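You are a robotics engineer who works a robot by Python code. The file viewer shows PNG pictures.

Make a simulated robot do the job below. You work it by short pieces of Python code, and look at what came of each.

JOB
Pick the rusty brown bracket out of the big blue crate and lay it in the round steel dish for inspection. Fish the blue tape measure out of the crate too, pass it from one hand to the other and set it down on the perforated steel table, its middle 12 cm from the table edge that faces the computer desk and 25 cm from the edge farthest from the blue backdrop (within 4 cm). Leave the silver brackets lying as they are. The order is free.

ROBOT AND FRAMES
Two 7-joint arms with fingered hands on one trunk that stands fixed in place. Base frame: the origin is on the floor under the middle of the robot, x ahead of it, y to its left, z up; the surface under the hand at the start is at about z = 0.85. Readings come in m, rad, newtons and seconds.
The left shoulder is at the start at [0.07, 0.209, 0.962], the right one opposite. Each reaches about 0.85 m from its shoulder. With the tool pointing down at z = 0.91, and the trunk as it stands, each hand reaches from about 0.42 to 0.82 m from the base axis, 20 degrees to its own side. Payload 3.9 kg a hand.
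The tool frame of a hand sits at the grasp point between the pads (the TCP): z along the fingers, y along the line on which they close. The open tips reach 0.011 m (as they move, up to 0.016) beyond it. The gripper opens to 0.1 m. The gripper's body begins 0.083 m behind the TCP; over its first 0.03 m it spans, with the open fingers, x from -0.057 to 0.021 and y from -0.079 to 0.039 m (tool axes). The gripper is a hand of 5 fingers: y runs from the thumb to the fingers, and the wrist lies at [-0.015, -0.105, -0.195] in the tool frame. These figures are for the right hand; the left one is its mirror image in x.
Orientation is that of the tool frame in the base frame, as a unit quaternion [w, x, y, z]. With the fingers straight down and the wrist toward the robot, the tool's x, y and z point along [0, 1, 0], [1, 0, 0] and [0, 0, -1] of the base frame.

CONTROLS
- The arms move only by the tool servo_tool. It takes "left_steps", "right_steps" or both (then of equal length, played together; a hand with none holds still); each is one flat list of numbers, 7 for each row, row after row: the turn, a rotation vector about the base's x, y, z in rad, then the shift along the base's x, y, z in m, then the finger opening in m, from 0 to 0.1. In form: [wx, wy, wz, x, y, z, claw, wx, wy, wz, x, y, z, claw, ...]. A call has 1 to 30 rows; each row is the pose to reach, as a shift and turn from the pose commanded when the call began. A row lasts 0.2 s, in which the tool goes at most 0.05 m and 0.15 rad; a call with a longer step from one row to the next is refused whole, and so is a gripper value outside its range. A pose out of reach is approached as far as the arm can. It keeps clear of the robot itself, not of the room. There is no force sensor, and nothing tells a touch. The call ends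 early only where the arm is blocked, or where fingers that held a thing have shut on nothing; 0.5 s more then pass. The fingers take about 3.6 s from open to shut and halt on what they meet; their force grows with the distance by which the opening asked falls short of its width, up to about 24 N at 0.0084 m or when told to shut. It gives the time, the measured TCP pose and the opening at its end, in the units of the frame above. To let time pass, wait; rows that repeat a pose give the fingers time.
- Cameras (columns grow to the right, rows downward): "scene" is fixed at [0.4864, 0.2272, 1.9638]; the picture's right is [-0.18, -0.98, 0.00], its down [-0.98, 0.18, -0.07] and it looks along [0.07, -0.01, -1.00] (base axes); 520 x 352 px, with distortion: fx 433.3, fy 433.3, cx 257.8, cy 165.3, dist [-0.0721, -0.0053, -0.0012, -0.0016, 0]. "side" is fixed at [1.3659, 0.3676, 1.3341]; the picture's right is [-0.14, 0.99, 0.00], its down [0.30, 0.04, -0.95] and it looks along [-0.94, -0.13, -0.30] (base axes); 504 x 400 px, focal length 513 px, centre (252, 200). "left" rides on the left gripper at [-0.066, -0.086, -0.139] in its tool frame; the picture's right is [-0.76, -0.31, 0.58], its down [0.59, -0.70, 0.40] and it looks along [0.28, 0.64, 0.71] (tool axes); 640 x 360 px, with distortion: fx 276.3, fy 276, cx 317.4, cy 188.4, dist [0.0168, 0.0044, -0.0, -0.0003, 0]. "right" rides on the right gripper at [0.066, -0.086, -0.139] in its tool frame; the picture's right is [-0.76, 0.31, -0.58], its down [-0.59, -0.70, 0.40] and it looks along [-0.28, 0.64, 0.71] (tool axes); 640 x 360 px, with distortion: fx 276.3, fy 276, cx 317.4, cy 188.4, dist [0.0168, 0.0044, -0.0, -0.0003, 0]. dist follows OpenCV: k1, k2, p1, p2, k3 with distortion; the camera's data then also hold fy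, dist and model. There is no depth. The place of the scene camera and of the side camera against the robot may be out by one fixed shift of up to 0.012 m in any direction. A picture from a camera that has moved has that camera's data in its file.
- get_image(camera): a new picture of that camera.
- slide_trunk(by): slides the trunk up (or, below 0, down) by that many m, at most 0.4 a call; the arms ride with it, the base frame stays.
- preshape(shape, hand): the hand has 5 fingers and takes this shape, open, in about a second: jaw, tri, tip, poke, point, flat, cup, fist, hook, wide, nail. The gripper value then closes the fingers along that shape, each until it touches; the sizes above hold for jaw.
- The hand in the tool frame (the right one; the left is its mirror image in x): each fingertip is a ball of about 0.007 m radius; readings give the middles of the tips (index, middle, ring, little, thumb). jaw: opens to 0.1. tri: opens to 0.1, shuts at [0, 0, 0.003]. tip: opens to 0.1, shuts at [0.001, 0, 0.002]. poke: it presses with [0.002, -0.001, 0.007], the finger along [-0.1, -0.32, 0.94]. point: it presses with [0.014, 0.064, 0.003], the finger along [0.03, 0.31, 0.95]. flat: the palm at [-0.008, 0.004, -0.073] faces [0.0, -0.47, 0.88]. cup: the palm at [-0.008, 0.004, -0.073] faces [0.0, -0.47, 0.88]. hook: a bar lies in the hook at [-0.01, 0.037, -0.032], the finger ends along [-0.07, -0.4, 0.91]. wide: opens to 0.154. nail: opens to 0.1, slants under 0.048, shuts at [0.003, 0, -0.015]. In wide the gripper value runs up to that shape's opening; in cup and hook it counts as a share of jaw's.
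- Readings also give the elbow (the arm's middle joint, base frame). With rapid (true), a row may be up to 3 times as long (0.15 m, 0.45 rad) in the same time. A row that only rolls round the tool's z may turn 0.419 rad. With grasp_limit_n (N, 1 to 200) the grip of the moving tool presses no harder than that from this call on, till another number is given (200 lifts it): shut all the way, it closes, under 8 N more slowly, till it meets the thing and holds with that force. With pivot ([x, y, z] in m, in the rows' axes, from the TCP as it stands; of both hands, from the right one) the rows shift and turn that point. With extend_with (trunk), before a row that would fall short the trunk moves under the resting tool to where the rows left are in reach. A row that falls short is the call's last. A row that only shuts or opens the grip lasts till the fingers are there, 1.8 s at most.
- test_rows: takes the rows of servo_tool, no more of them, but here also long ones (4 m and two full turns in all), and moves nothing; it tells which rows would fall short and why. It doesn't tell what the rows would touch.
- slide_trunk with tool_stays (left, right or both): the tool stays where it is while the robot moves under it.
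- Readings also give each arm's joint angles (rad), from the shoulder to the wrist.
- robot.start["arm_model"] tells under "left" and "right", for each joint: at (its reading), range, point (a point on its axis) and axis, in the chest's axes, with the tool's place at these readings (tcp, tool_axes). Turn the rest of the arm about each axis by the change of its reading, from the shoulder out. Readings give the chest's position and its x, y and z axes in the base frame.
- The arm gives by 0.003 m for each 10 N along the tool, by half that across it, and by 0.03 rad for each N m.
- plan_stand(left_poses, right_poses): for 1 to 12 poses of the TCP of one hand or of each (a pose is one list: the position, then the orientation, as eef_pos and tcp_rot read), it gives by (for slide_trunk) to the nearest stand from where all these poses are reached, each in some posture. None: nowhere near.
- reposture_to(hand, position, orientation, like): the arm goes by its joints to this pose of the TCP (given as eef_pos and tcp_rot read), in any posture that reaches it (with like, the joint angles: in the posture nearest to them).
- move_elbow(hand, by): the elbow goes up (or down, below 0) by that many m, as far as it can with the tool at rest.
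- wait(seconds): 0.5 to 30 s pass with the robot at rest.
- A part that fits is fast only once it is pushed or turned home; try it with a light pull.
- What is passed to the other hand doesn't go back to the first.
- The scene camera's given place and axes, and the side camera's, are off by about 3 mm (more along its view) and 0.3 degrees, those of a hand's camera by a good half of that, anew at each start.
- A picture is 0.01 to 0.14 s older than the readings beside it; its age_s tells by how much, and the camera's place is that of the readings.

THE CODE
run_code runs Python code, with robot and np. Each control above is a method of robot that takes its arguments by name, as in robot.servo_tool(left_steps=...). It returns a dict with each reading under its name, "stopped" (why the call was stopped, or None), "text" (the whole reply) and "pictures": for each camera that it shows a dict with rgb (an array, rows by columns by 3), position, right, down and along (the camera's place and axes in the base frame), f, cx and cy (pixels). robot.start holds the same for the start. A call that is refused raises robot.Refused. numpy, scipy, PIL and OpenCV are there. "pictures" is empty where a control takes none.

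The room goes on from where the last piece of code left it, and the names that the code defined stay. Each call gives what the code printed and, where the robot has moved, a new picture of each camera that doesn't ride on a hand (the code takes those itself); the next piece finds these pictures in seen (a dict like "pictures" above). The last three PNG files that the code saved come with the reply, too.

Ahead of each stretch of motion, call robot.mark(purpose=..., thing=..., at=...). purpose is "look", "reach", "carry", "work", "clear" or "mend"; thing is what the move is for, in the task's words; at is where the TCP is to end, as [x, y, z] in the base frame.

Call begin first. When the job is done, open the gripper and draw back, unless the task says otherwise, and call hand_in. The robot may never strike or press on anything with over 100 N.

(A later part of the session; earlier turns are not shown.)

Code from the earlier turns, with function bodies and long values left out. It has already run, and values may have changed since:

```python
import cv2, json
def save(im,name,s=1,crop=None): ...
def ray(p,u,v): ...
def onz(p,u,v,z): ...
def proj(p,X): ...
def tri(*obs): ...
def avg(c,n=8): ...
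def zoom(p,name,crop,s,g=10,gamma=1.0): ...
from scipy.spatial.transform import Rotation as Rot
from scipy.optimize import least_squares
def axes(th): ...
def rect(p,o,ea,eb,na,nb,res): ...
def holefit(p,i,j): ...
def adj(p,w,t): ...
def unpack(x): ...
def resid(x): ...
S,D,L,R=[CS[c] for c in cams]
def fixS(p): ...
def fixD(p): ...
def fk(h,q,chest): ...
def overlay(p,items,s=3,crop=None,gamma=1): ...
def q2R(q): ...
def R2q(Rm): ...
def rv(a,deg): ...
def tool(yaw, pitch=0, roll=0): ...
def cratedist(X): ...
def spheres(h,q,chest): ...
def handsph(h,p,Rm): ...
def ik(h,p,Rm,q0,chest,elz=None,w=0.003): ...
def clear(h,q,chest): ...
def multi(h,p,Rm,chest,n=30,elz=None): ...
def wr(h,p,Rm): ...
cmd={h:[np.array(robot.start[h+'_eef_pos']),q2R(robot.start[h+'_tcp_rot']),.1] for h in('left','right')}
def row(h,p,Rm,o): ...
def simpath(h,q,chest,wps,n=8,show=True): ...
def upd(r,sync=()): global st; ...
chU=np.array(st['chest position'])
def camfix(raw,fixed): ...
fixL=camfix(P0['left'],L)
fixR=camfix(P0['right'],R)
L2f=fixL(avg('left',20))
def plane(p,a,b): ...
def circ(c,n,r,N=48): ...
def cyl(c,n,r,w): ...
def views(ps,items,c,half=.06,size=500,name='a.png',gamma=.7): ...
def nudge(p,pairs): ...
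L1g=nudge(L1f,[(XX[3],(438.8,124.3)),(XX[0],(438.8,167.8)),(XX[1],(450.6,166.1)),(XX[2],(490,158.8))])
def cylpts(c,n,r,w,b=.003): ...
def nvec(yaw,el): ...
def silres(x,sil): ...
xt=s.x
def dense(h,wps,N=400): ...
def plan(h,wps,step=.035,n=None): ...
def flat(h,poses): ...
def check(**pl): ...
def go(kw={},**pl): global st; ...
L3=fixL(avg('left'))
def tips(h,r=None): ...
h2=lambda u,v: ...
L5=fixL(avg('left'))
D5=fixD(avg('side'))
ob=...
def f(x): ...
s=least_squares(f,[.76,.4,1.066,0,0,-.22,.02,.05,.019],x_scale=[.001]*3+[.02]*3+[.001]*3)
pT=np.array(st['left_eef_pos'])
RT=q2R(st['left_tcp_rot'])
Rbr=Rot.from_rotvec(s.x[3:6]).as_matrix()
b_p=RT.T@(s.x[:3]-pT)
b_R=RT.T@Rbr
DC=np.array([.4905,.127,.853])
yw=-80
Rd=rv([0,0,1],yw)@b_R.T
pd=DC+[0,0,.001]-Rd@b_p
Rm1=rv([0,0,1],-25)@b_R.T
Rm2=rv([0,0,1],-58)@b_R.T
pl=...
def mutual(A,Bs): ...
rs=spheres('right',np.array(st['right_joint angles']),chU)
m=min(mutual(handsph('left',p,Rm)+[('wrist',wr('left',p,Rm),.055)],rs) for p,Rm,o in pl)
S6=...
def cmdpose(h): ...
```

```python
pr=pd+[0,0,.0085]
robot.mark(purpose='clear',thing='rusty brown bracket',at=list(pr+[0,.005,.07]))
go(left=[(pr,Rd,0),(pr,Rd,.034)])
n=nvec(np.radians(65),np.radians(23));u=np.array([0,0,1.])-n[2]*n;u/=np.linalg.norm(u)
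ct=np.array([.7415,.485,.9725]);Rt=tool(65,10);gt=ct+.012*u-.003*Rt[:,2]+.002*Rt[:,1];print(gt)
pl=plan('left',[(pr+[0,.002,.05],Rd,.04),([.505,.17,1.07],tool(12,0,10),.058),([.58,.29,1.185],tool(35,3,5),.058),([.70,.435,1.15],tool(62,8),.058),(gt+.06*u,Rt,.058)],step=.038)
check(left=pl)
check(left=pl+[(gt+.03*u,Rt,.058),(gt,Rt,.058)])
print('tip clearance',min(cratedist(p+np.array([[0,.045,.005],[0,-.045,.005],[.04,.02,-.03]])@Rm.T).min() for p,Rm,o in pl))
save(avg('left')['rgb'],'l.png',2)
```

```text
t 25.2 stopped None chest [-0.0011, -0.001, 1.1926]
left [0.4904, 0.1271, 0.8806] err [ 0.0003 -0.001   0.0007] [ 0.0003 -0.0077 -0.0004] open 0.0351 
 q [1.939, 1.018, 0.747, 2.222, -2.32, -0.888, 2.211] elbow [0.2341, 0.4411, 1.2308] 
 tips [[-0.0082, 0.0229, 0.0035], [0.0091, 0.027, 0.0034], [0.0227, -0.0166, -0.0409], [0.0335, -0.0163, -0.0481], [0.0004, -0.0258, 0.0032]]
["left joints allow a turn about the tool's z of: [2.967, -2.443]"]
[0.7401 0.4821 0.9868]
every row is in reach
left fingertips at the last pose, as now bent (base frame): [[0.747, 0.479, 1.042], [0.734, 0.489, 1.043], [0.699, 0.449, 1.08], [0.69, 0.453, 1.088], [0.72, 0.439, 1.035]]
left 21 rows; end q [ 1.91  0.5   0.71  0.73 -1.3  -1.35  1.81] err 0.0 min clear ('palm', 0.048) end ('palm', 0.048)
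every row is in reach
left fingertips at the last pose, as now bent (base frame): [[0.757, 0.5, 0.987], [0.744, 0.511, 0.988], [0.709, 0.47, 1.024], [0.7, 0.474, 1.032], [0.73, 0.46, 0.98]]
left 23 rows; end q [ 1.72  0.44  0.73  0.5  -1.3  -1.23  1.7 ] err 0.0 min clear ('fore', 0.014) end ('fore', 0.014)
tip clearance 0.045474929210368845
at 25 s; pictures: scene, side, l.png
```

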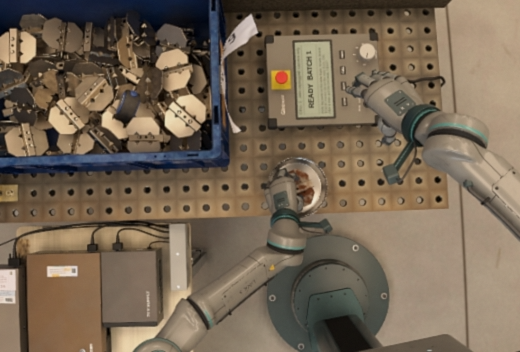

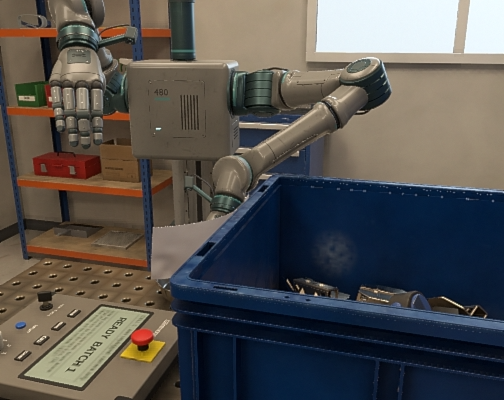

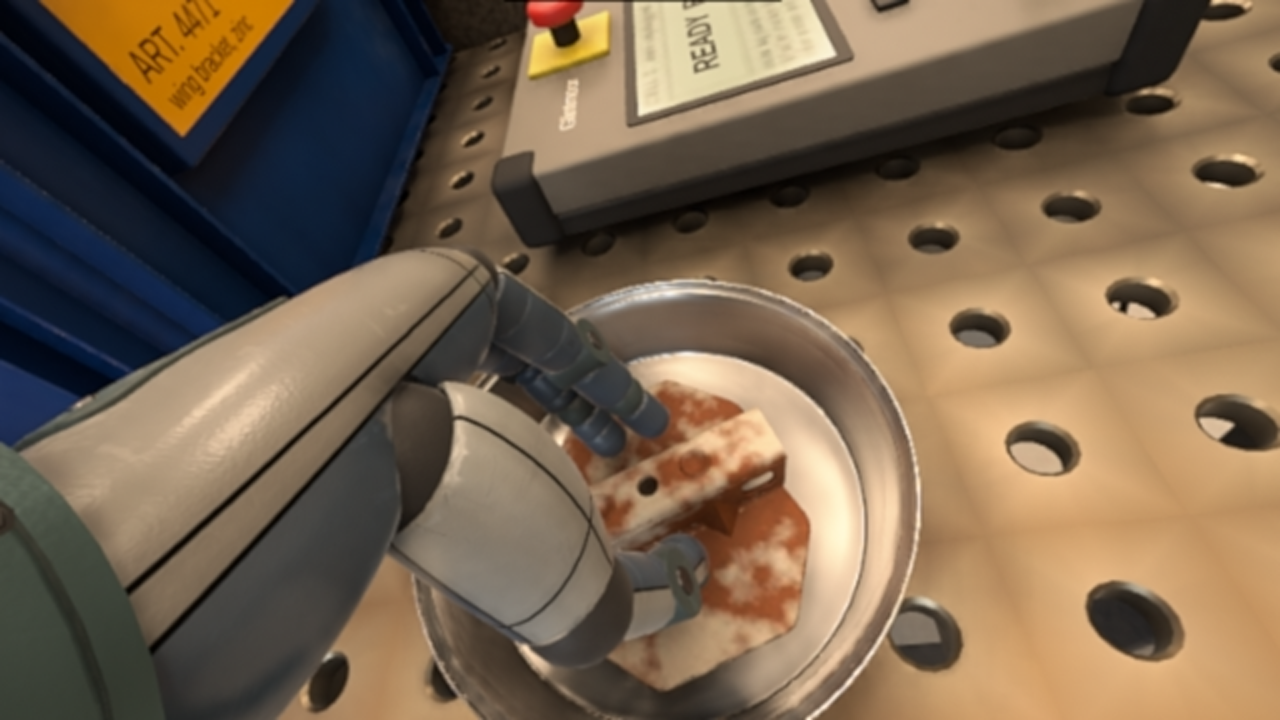

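```python
robot.mark(purpose='reach',thing='blue tape measure',at=list(gt))
go(left=pl)
L7=fixL(avg('left',16));D7=fixD(avg('side'));R7=fixR(avg('right'))
save(L7['rgb'],'l.png',2);zoom(L7,'b.png',(280,190,440,350),7,gamma=.6)
tp=gt+np.array(st['left_fingertips'])@Rt.T
views([L7,D7],cyl(ct,n,.036,.031)+[(tp[i],(255,0,255)) for i in(0,1,4)],ct,half=.08,size=700)
```

```text
t 29.8 stopped None chest [-0.0007, -0.0005, 1.1931]
left [0.73, 0.4617, 1.0419] err [-0.0002  0.0009 -0.0002] [-0.0038  0.0025  0.0014] open 0.0583 
 q [1.911, 0.504, 0.723, 0.733, -1.299, -1.356, 1.808] elbow [0.3239, 0.3318, 1.2583] 
 tips [[-0.0089, 0.0356, 0.0035], [0.0084, 0.0355, 0.0039], [0.0227, -0.0166, -0.0409], [0.0327, -0.0145, -0.0487], [0.0007, -0.0373, 0.0027]]
["left joints allow a turn about the tool's z of: [1.571, -0.175]"]
at 30 s; pictures: scene, side, l.png, b.png, a.png
```

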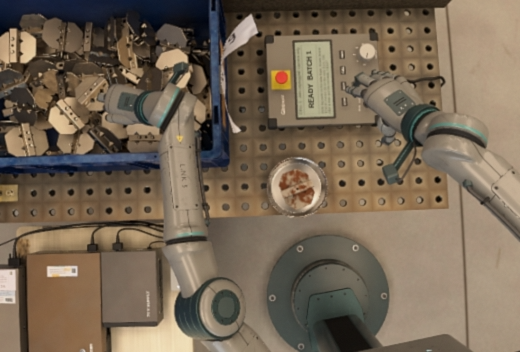

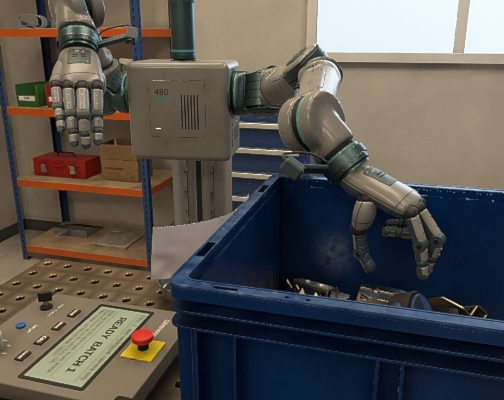

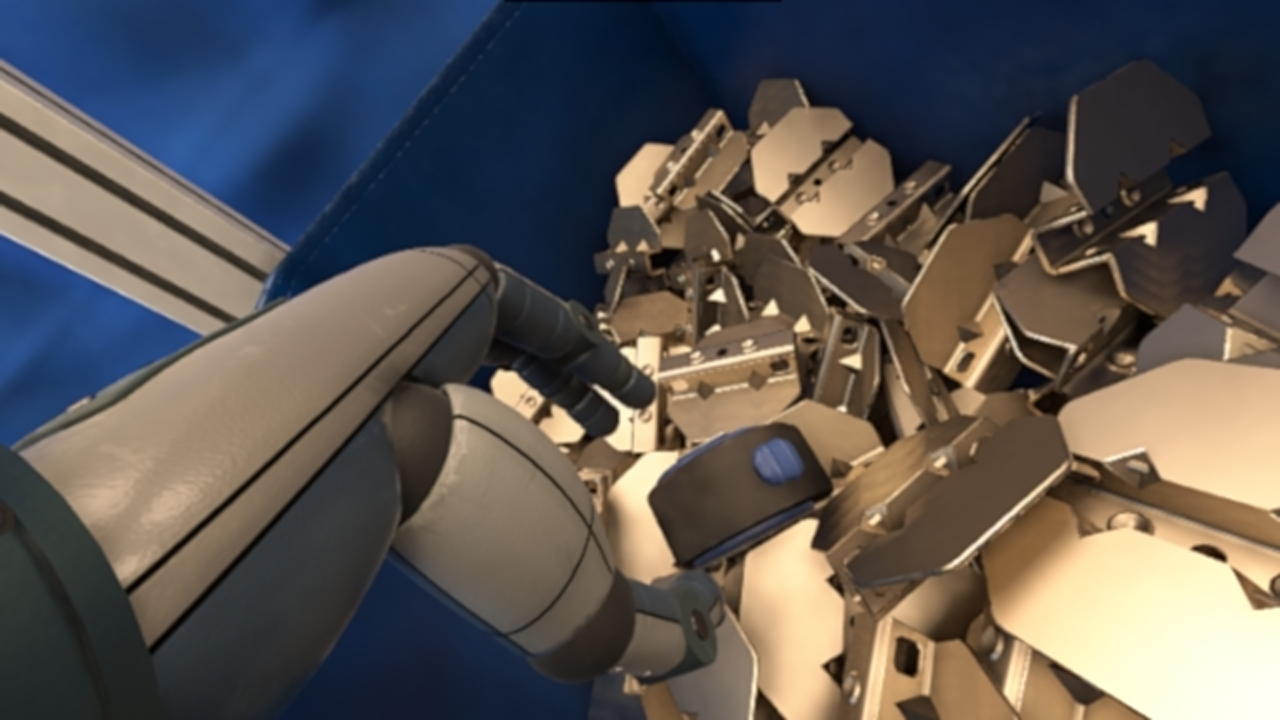

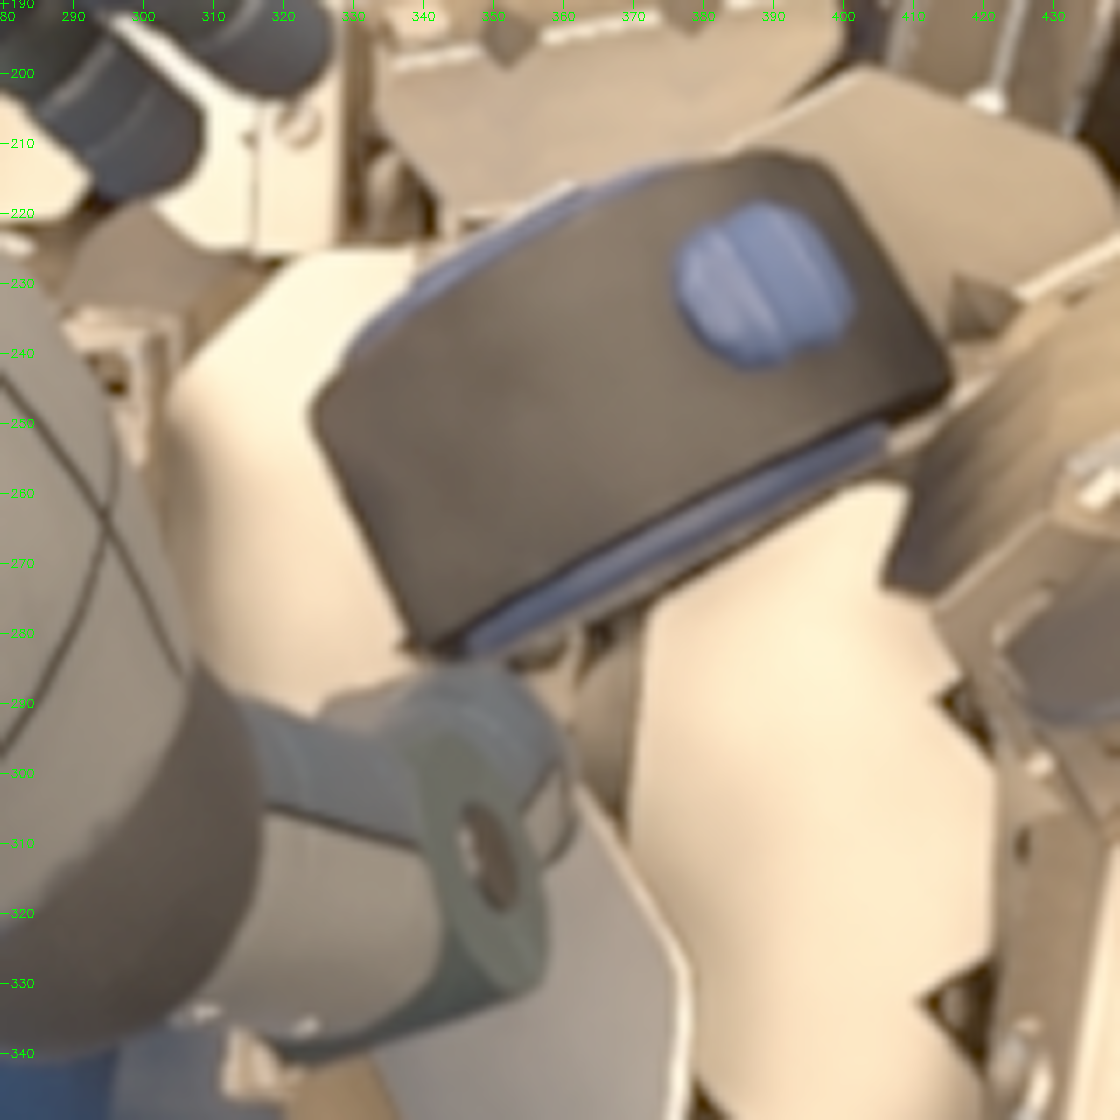

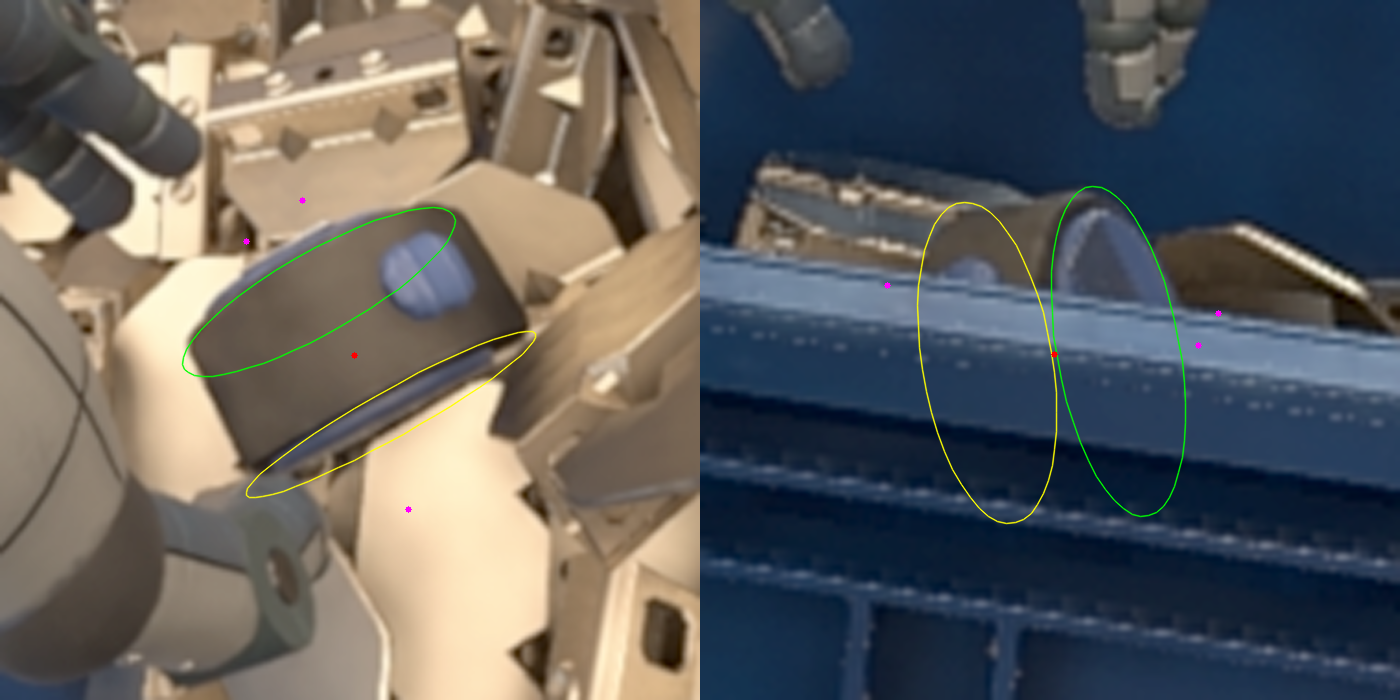

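```python
sil2=[(D7,391,295.5),(D7,398,293),(D7,407,291.3),(D7,415,290.3),(D7,422,294.5),(D7,427,301),(D7,431,309.5),(D7,387.5,302.5),
(S6,116,113),(S6,119.8,101),(S6,123.5,92),(S6,127,89.3),(S6,139.6,100),(S6,135,113),(S6,118,119.3),(S6,138,94),
(L7,323.5,248.5),(L7,330,265),(L7,337,280),(L7,331,236),(L7,345,224.5),(L7,372,213.5),(L7,388,211),(L7,397,213),(L7,407,228),(L7,415.5,242),(L7,406,254),(L7,378,268.5),(L7,349,283)]
s=least_squares(silres,xt,args=(sil2,),diff_step=3e-4,x_scale=[.001]*3+[.02,.02,.001,.001],loss='soft_l1')
xt2=s.x;print(xt2,np.degrees(xt2[3:5]),s.fun.round(1))
for k,o in {'under':[(L7,372.5,276),(L2f,465,251.5)],'g1':[(L7,414,289),(L2f,491.5,252)],'g2':[(L7,411,333),(L2f,500,277)],'NfarR':[(L7,377.5,329),(L2f,494,270)],
'M1':[(L7,343,219.5),(L2f,420,227)],'Mhole':[(L7,363,175),(L2f,418.5,197)],'Mg':[(L7,352,195),(L2f,414.5,211)],'Lb':[(L7,323,225.5),(L2f,415,231.5)],'Lb2':[(L7,304,245),(L2f,406,246)],'Lbfar':[(L7,403,199.5),(L2f,461,204)],
'tilt1':[(L7,535,233),(S6,162,71)],'tilt2':[(L7,479,283),(S6,161.5,86)],'tilt3':[(L7,430,292),(S6,155,97.5)]}.items():
    X,e=tri(*o);print(k,X,np.round(e,4))
views([L7,D7],cyl(xt2[:3],nvec(*xt2[3:5]),xt2[5],xt2[6]-.006),ct,half=.07,size=700)
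```

```text
[0.7442 0.4857 0.9752 1.0853 0.441  0.0349 0.0333] [62.1836 25.2688] [-0.6  1.   0.7  0.8  1.6  1.5  1.  -0.9  0.4  0.4  0.4  0.4 -1.4 -1.2 -1.2  0.4 -0.5 -0.3 -0.3 -1.1 -2.2 -0.2  0.9  0.  -0.4 -0.1  0.3  1.4  0. ]
under [0.7267 0.4788 0.9567] [0.0006 0.0006]
g1 [0.7395 0.4526 0.9394] [0.0004 0.0004]
g2 [0.7108 0.4387 0.9313] [0.0005 0.0005]
NfarR [0.7049 0.4343 0.9834] [0.0006 0.0006]
M1 [0.7518 0.5558 0.9489] [0.0004 0.0004]
Mhole [0.809  0.5796 0.9427] [0.0005 0.0005]
Mg [0.7829 0.5807 0.937 ] [0.0001 0.0001]
Lb [0.7342 0.5479 0.9743] [0.0003 0.0003]
Lb2 [0.7072 0.5527 0.9756] [0.0005 0.0005]
Lbfar [0.7998 0.503  0.9536] [0.0003 0.0003]
tilt1 [0.8018 0.3895 0.9971] [0.0002 0.0002]
tilt2 [0.7636 0.3935 1.0087] [0.0006 0.0006]
tilt3 [0.7449 0.4153 0.9954] [0.0004 0.0004]
at 30 s; pictures: a.png
```

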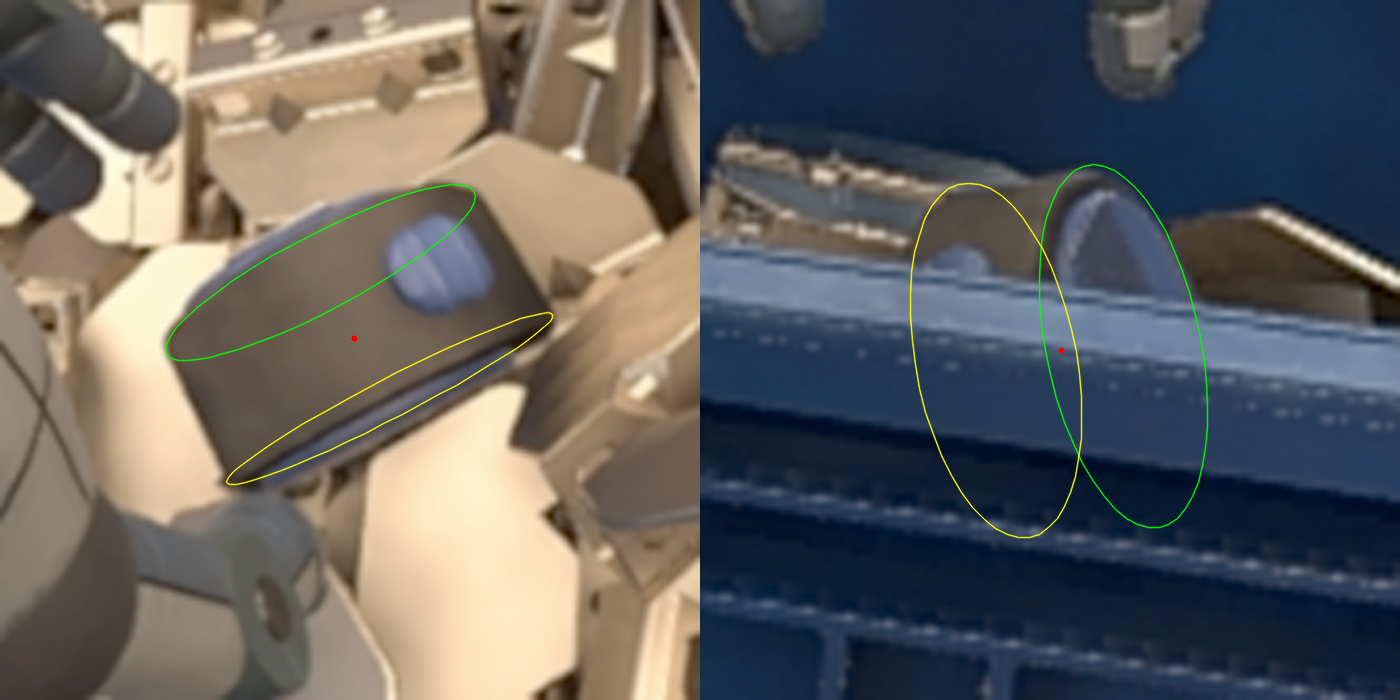

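```python
n=nvec(np.radians(63),np.radians(24));u=np.array([0,0,1.])-n[2]*n;u/=np.linalg.norm(u)
ct=np.array([.7432,.485,.9745]);Rt=tool(63.5,11);gt=ct+.011*u-.003*Rt[:,2]+.002*Rt[:,1];print(gt)
pl=plan('left',[(gt+.035*u,Rt,.058),(gt,Rt,.055)],step=.02)
check(left=pl);go(left=pl)
if st['stopped'] is None and np.linalg.norm(np.array(st['left_eef_pos'])-gt)<.003:
    go({'grasp_limit_n':18},left=[(gt,Rt,0.)])
L8=fixL(avg('left'));D8=fixD(avg('side'))
save(L8['rgb'],'l.png',2);zoom(D8,'b.png',(230,90,480,330),4.5,g=20,gamma=.7)
```

```text
[0.7418 0.4823 0.9879]
every row is in reach
left fingertips at the last pose, as now bent (base frame): [[0.765, 0.511, 0.991], [0.75, 0.519, 0.991], [0.71, 0.471, 1.025], [0.702, 0.475, 1.033], [0.726, 0.45, 0.978]]
left 5 rows; end q [ 1.75  0.46  0.72  0.56 -1.34 -1.2   1.72] err 0.0 min clear ('fore', 0.013) end ('fore', 0.013)
t 31.3 stopped None chest [-0.0008, -0.0003, 1.1928]
left [0.742, 0.4805, 0.9877] err [ 0.0002 -0.0018 -0.0002] [ 0.0027 -0.0032  0.0041] open 0.0553 
 q [1.759, 0.461, 0.693, 0.579, -1.326, -1.199, 1.737] elbow [0.3367, 0.319, 1.2207] 
 tips [[-0.0078, 0.0341, 0.0035], [0.009, 0.0352, 0.0046], [0.0241, -0.0169, -0.041], [0.0345, -0.0157, -0.0485], [0.0003, -0.0348, 0.0037]]
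["left joints allow a turn about the tool's z of: [1.396, 0.0]"]
t 33.4 stopped None chest [-0.0006, 0.0002, 1.1928]
left [0.7421, 0.4816, 0.9874] err [ 0.0003 -0.0007 -0.0005] [ 0.0066 -0.0039  0.0022] open 0.0292 
 q [1.761, 0.463, 0.691, 0.583, -1.33, -1.197, 1.74] elbow [0.3378, 0.3213, 1.2204] 
 tips [[-0.0079, 0.0182, 0.0037], [0.0089, 0.0182, 0.0031], [0.0232, -0.019, -0.0492], [0.0306, -0.0178, -0.058], [-0.0014, -0.0256, 0.0014]]
["left joints allow a turn about the tool's z of: [1.396, 0.0]"]
at 33 s; pictures: scene, side, l.png, b.png
```

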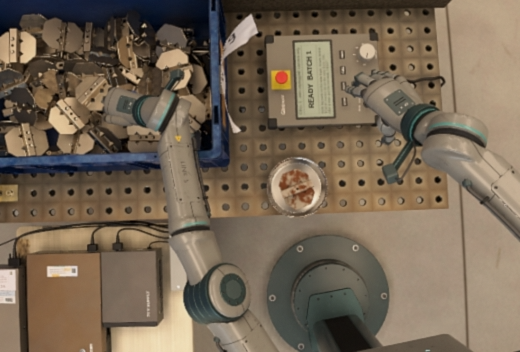

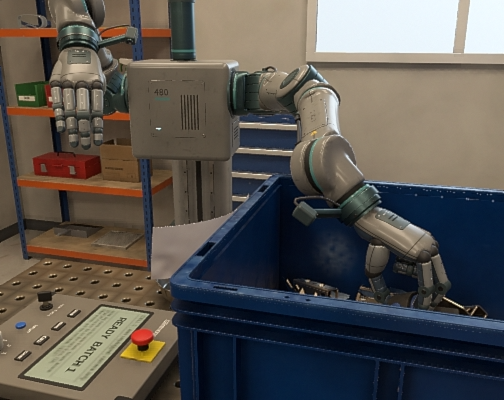

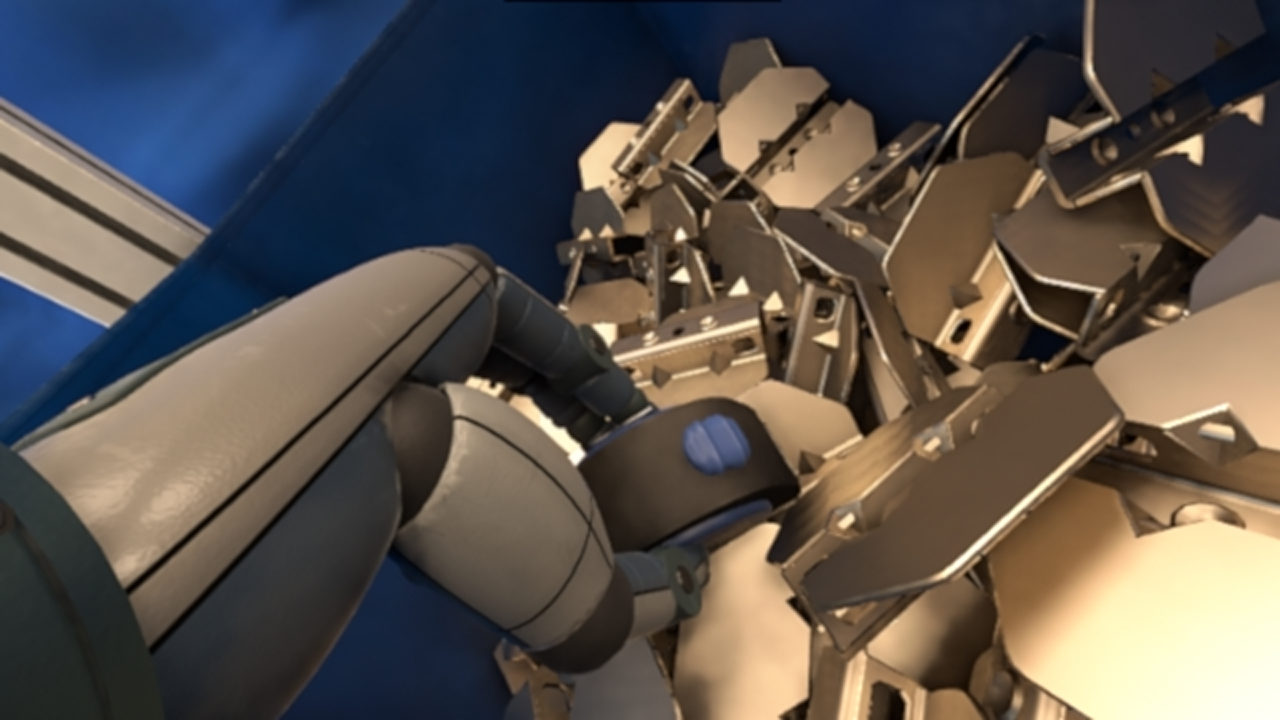

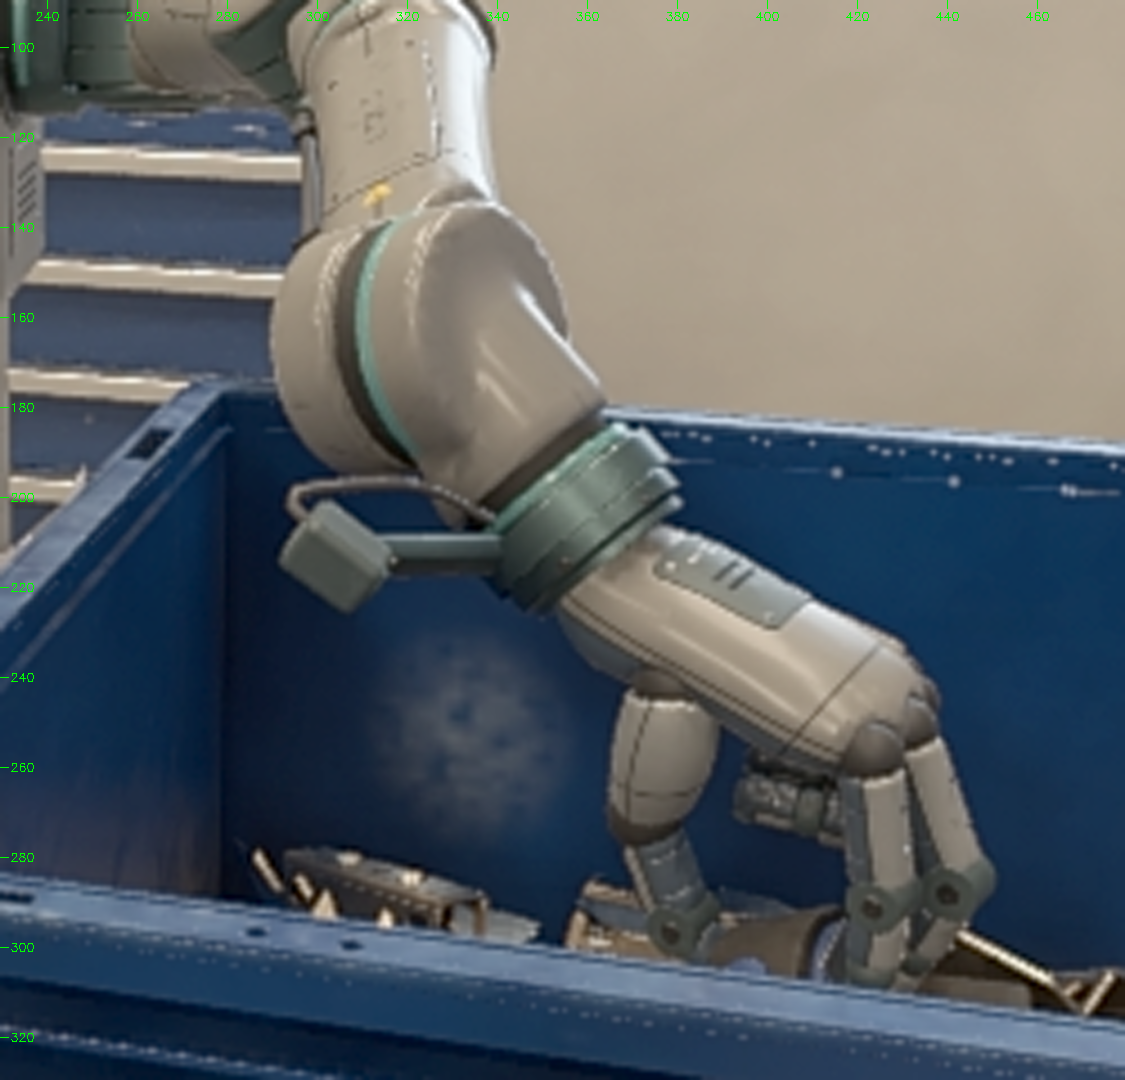

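```python
robot.mark(purpose='carry',thing='blue tape measure',at=[.54,.03,1.03])
dl=(u+[0,0,1])/2
go(left=plan('left',[(gt+.04*dl,Rt,0),(gt+.04*dl+.06*u,Rt,0)],step=.017))
L9=fixL(avg('left',12));D9=fixD(avg('side',12))
save(L9['rgb'],'l.png',2);zoom(D9,'b.png',(330,170,480,325),7,g=10,gamma=.7);zoom(L9,'c.png',(260,170,430,320),7,gamma=.6)
```

```text
t 35.3 stopped None chest [-0.0005, 0.0001, 1.1928]
left [0.7271, 0.4537, 1.0805] err [ 0.0001  0.0004 -0.0005] [ 0.0023 -0.0051  0.0039] open 0.0259 
 q [2.014, 0.524, 0.709, 0.827, -1.307, -1.4, 1.827] elbow [0.3144, 0.3386, 1.2813] 
 tips [[-0.0087, 0.0174, 0.0038], [0.0083, 0.0184, 0.0033], [0.0224, -0.019, -0.0532], [0.032, -0.0168, -0.0625], [-0.0014, -0.0256, 0.0014]]
["left joints allow a turn about the tool's z of: [1.571, -0.349]"]
at 35 s; pictures: scene, side, l.png, b.png, c.png
```

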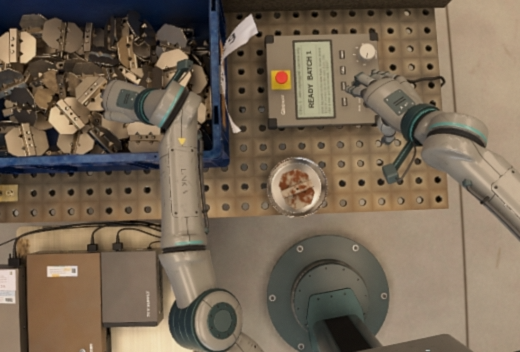

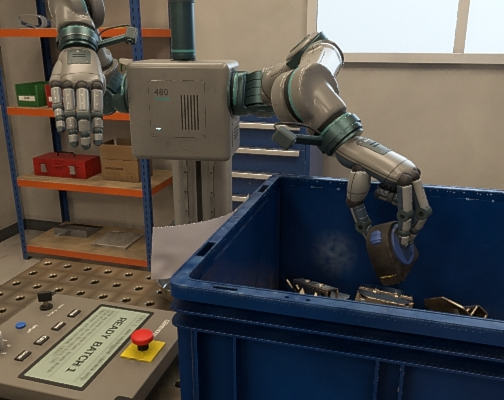

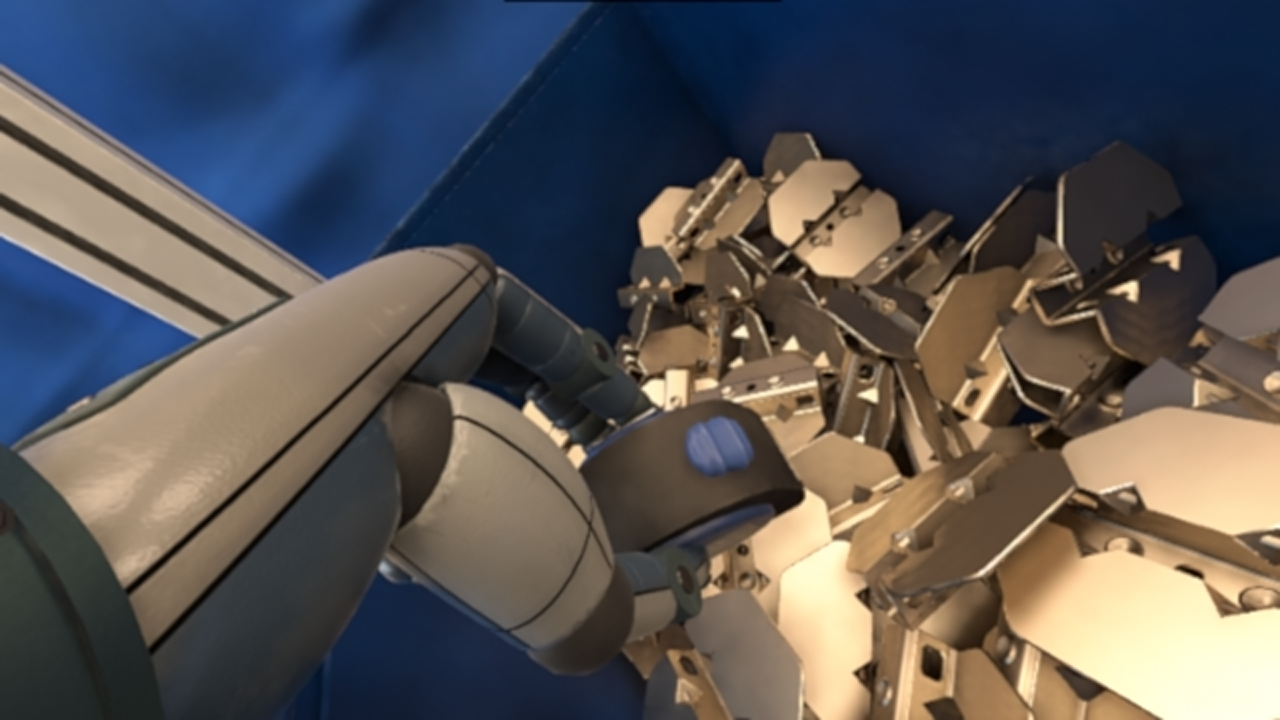

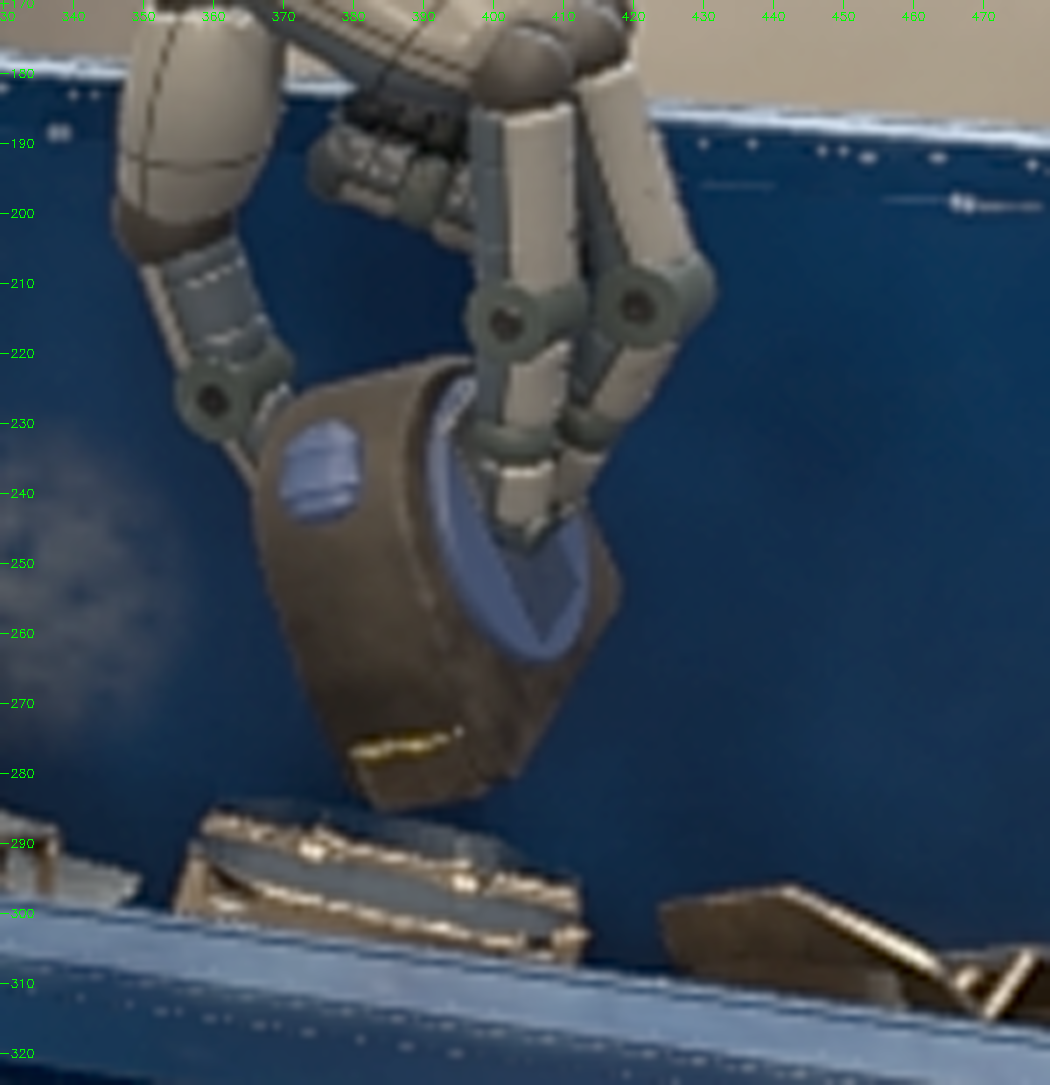

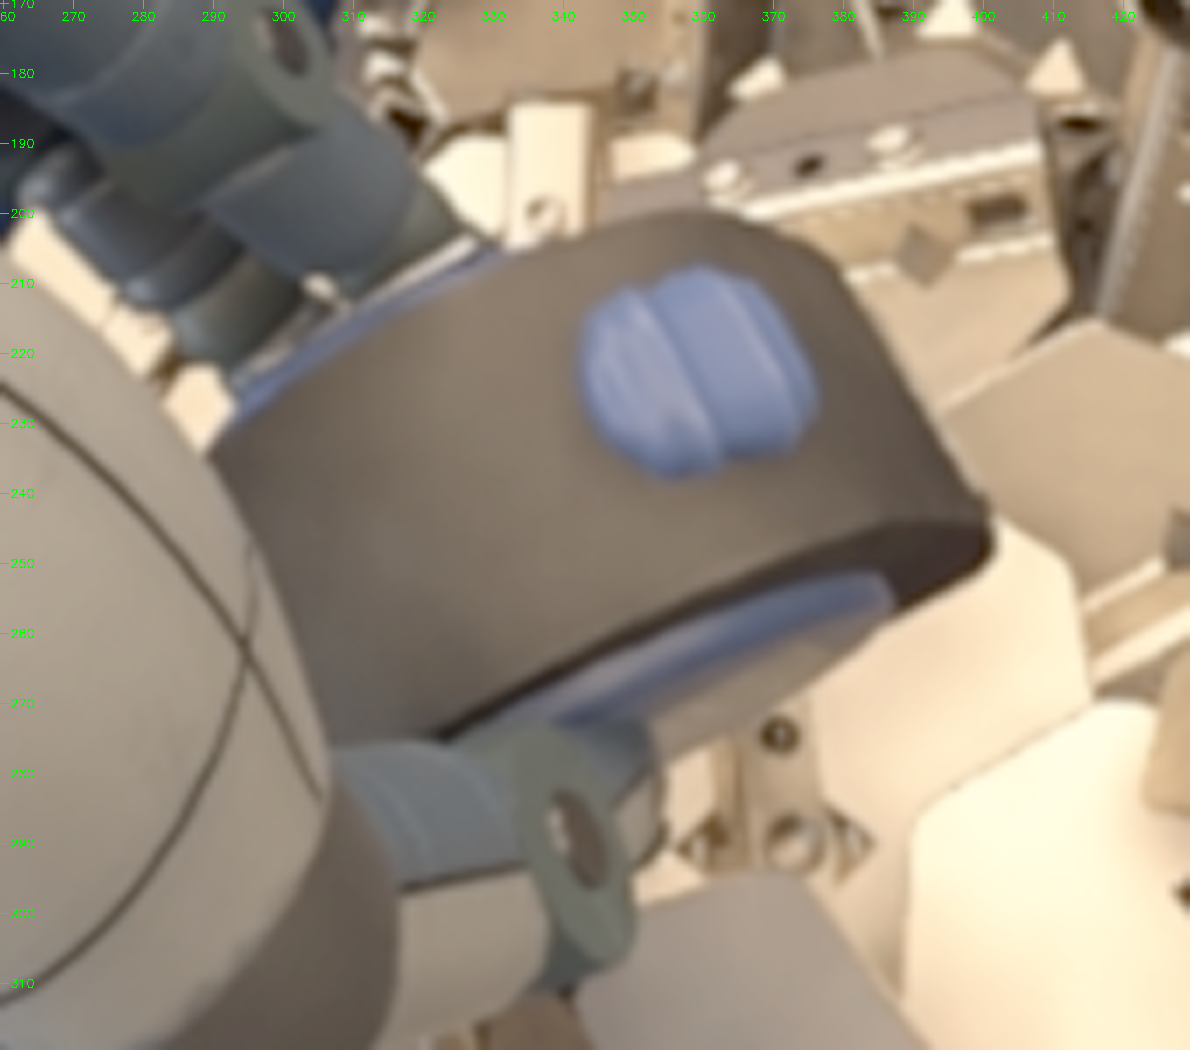

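```python
def prof(r,h,rc=.006):
    t=np.linspace(0,np.pi,25);P_=[np.stack([r*np.cos(t),r*np.sin(t)],1)]
    t=np.linspace(np.pi,1.5*np.pi,5);P_.append(np.stack([-r+rc+rc*np.cos(t),-h+rc+rc*np.sin(t)],1))
    t=t+np.pi/2;P_.append(np.stack([r-rc+rc*np.cos(t),-h+rc+rc*np.sin(t)],1));P_=np.vstack(P_);return np.vstack([P_,P_[:1]])
# tape frame: X front (blade), Y axis (clip side), Z top
def tapelines(c,Rm,r,h,w,rd=.026):
    pr_=prof(r,h);o=[]
    for s_ in(1,-1): o.append(c+np.stack([pr_[:,0],0*pr_[:,0]+s_*w/2,pr_[:,1]],1)@Rm.T)
    for s_ in(1,-1): o.append(circ(c+s_*(w/2+.002)*Rm[:,1],Rm[:,1],rd))
    return o
def tapefit(c,Rm,dims,sil,pts=(),disc=(),free=True):
    def f(x):
        RR=Rot.from_rotvec(x[3:6]-1).as_matrix()@Rm;cc=c+x[:3]-1;dm=np.array(dims)+(x[6:]-1);ls=tapelines(cc,RR,*dm[:4]);X=np.vstack(ls);H={};r=[]
        for p,u,v in sil:
            if id(p) not in H: H[id(p)]=cv2.convexHull(proj(p,X).astype(np.float32))
            r.append(cv2.pointPolygonTest(H[id(p)],(float(u),float(v)),True))
        for k,p,u,v in disc: r.append(cv2.pointPolygonTest(proj(p,ls[k]).astype(np.float32),(float(u),float(v)),True))
        for m,p,u,v in pts: r+=list(proj(p,cc+RR@m)[0]-[u,v])
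        return np.r_[r,(x[6:]-1)/(.003 if free else .0002)]
    s=least_squares(f,np.ones(10),diff_step=1e-4,x_scale=[.001]*3+[.03]*3+[.001]*4,loss='soft_l1');x=s.x-1
    print('res',s.fun.round(1));return c+x[:3],Rot.from_rotvec(x[3:6]).as_matrix()@Rm,np.array(dims)+x[6:]
pT=np.array(st['left_eef_pos']);RT=q2R(st['left_tcp_rot'])
fdir=np.cross(n,u);R_t0=np.stack([fdir,n,u],1)@rv([0,1,0],-15)
sil3=[(D9,*a) for a in [(372,226),(382,222.5),(394,220.3),(366,238),(366,246),(370,260),(377,276),(383,285),(398,283.5),(403,280),(410,269),(418,254),(414.5,244)]]+[(L9,*a) for a in [(291,232),(310,215),(340,203),(358,199),(376,206),(390,224),(401,246),(385,257.5),(365,273)]]
disc3=[(2,D9,*a) for a in [(391,237),(394,249),(400,259),(407,264),(412,259),(414,250),(392.5,227)]]+[(1,L9,*a) for a in [(322,274),(345,260),(370,248),(390,243.5)]]+[(0,D9,*a) for a in [(387.5,240),(391,256),(397,273)]]
c9,R9,dims=tapefit(ct+pT-gt,R_t0,[.034,.034,.029,.026],sil3,disc=disc3)
t_p=RT.T@(c9-pT);t_R=RT.T@R9;print(c9,dims,'\nin tool',t_p,'\n',t_R)
btn=R9.T@(tri((D9,375.5,237),(L9,359,223))[0]-c9);print('btn',btn)
cols=[(0,255,0),(255,255,0),(0,255,255),(255,0,255)]
views([L9,D9],list(zip(tapelines(c9,R9,*dims),cols)),c9,half=.06,size=700)
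```

```text
res [ 0.7 -0.1  0.7  0.  -0.2  0.1 -0.2 -1.1 -2.   0.7  1.7  0.  -0.8  0.8 -1.7 -0.   0.3  0.4 -1.3  0.6  1.1 -2.3 -0.5  0.5  1.6  1.  -0.2 -1.6 -1.1  0.7 -0.5
 -1.2  0.6  0.2 -0.4 -1.9 -0.2  0.5  0.4  0.1]
[0.7289 0.4536 1.0667] [0.0334 0.0356 0.0303 0.0262] 
in tool [-0.0016 -0.002   0.0137] 
 [[-0.9907 -0.0448 -0.1283]
 [-0.011   0.9675 -0.2525]
 [ 0.1354 -0.2487 -0.9591]]
btn [ 0.0225 -0.0002  0.0263]
at 35 s; pictures: a.png
```

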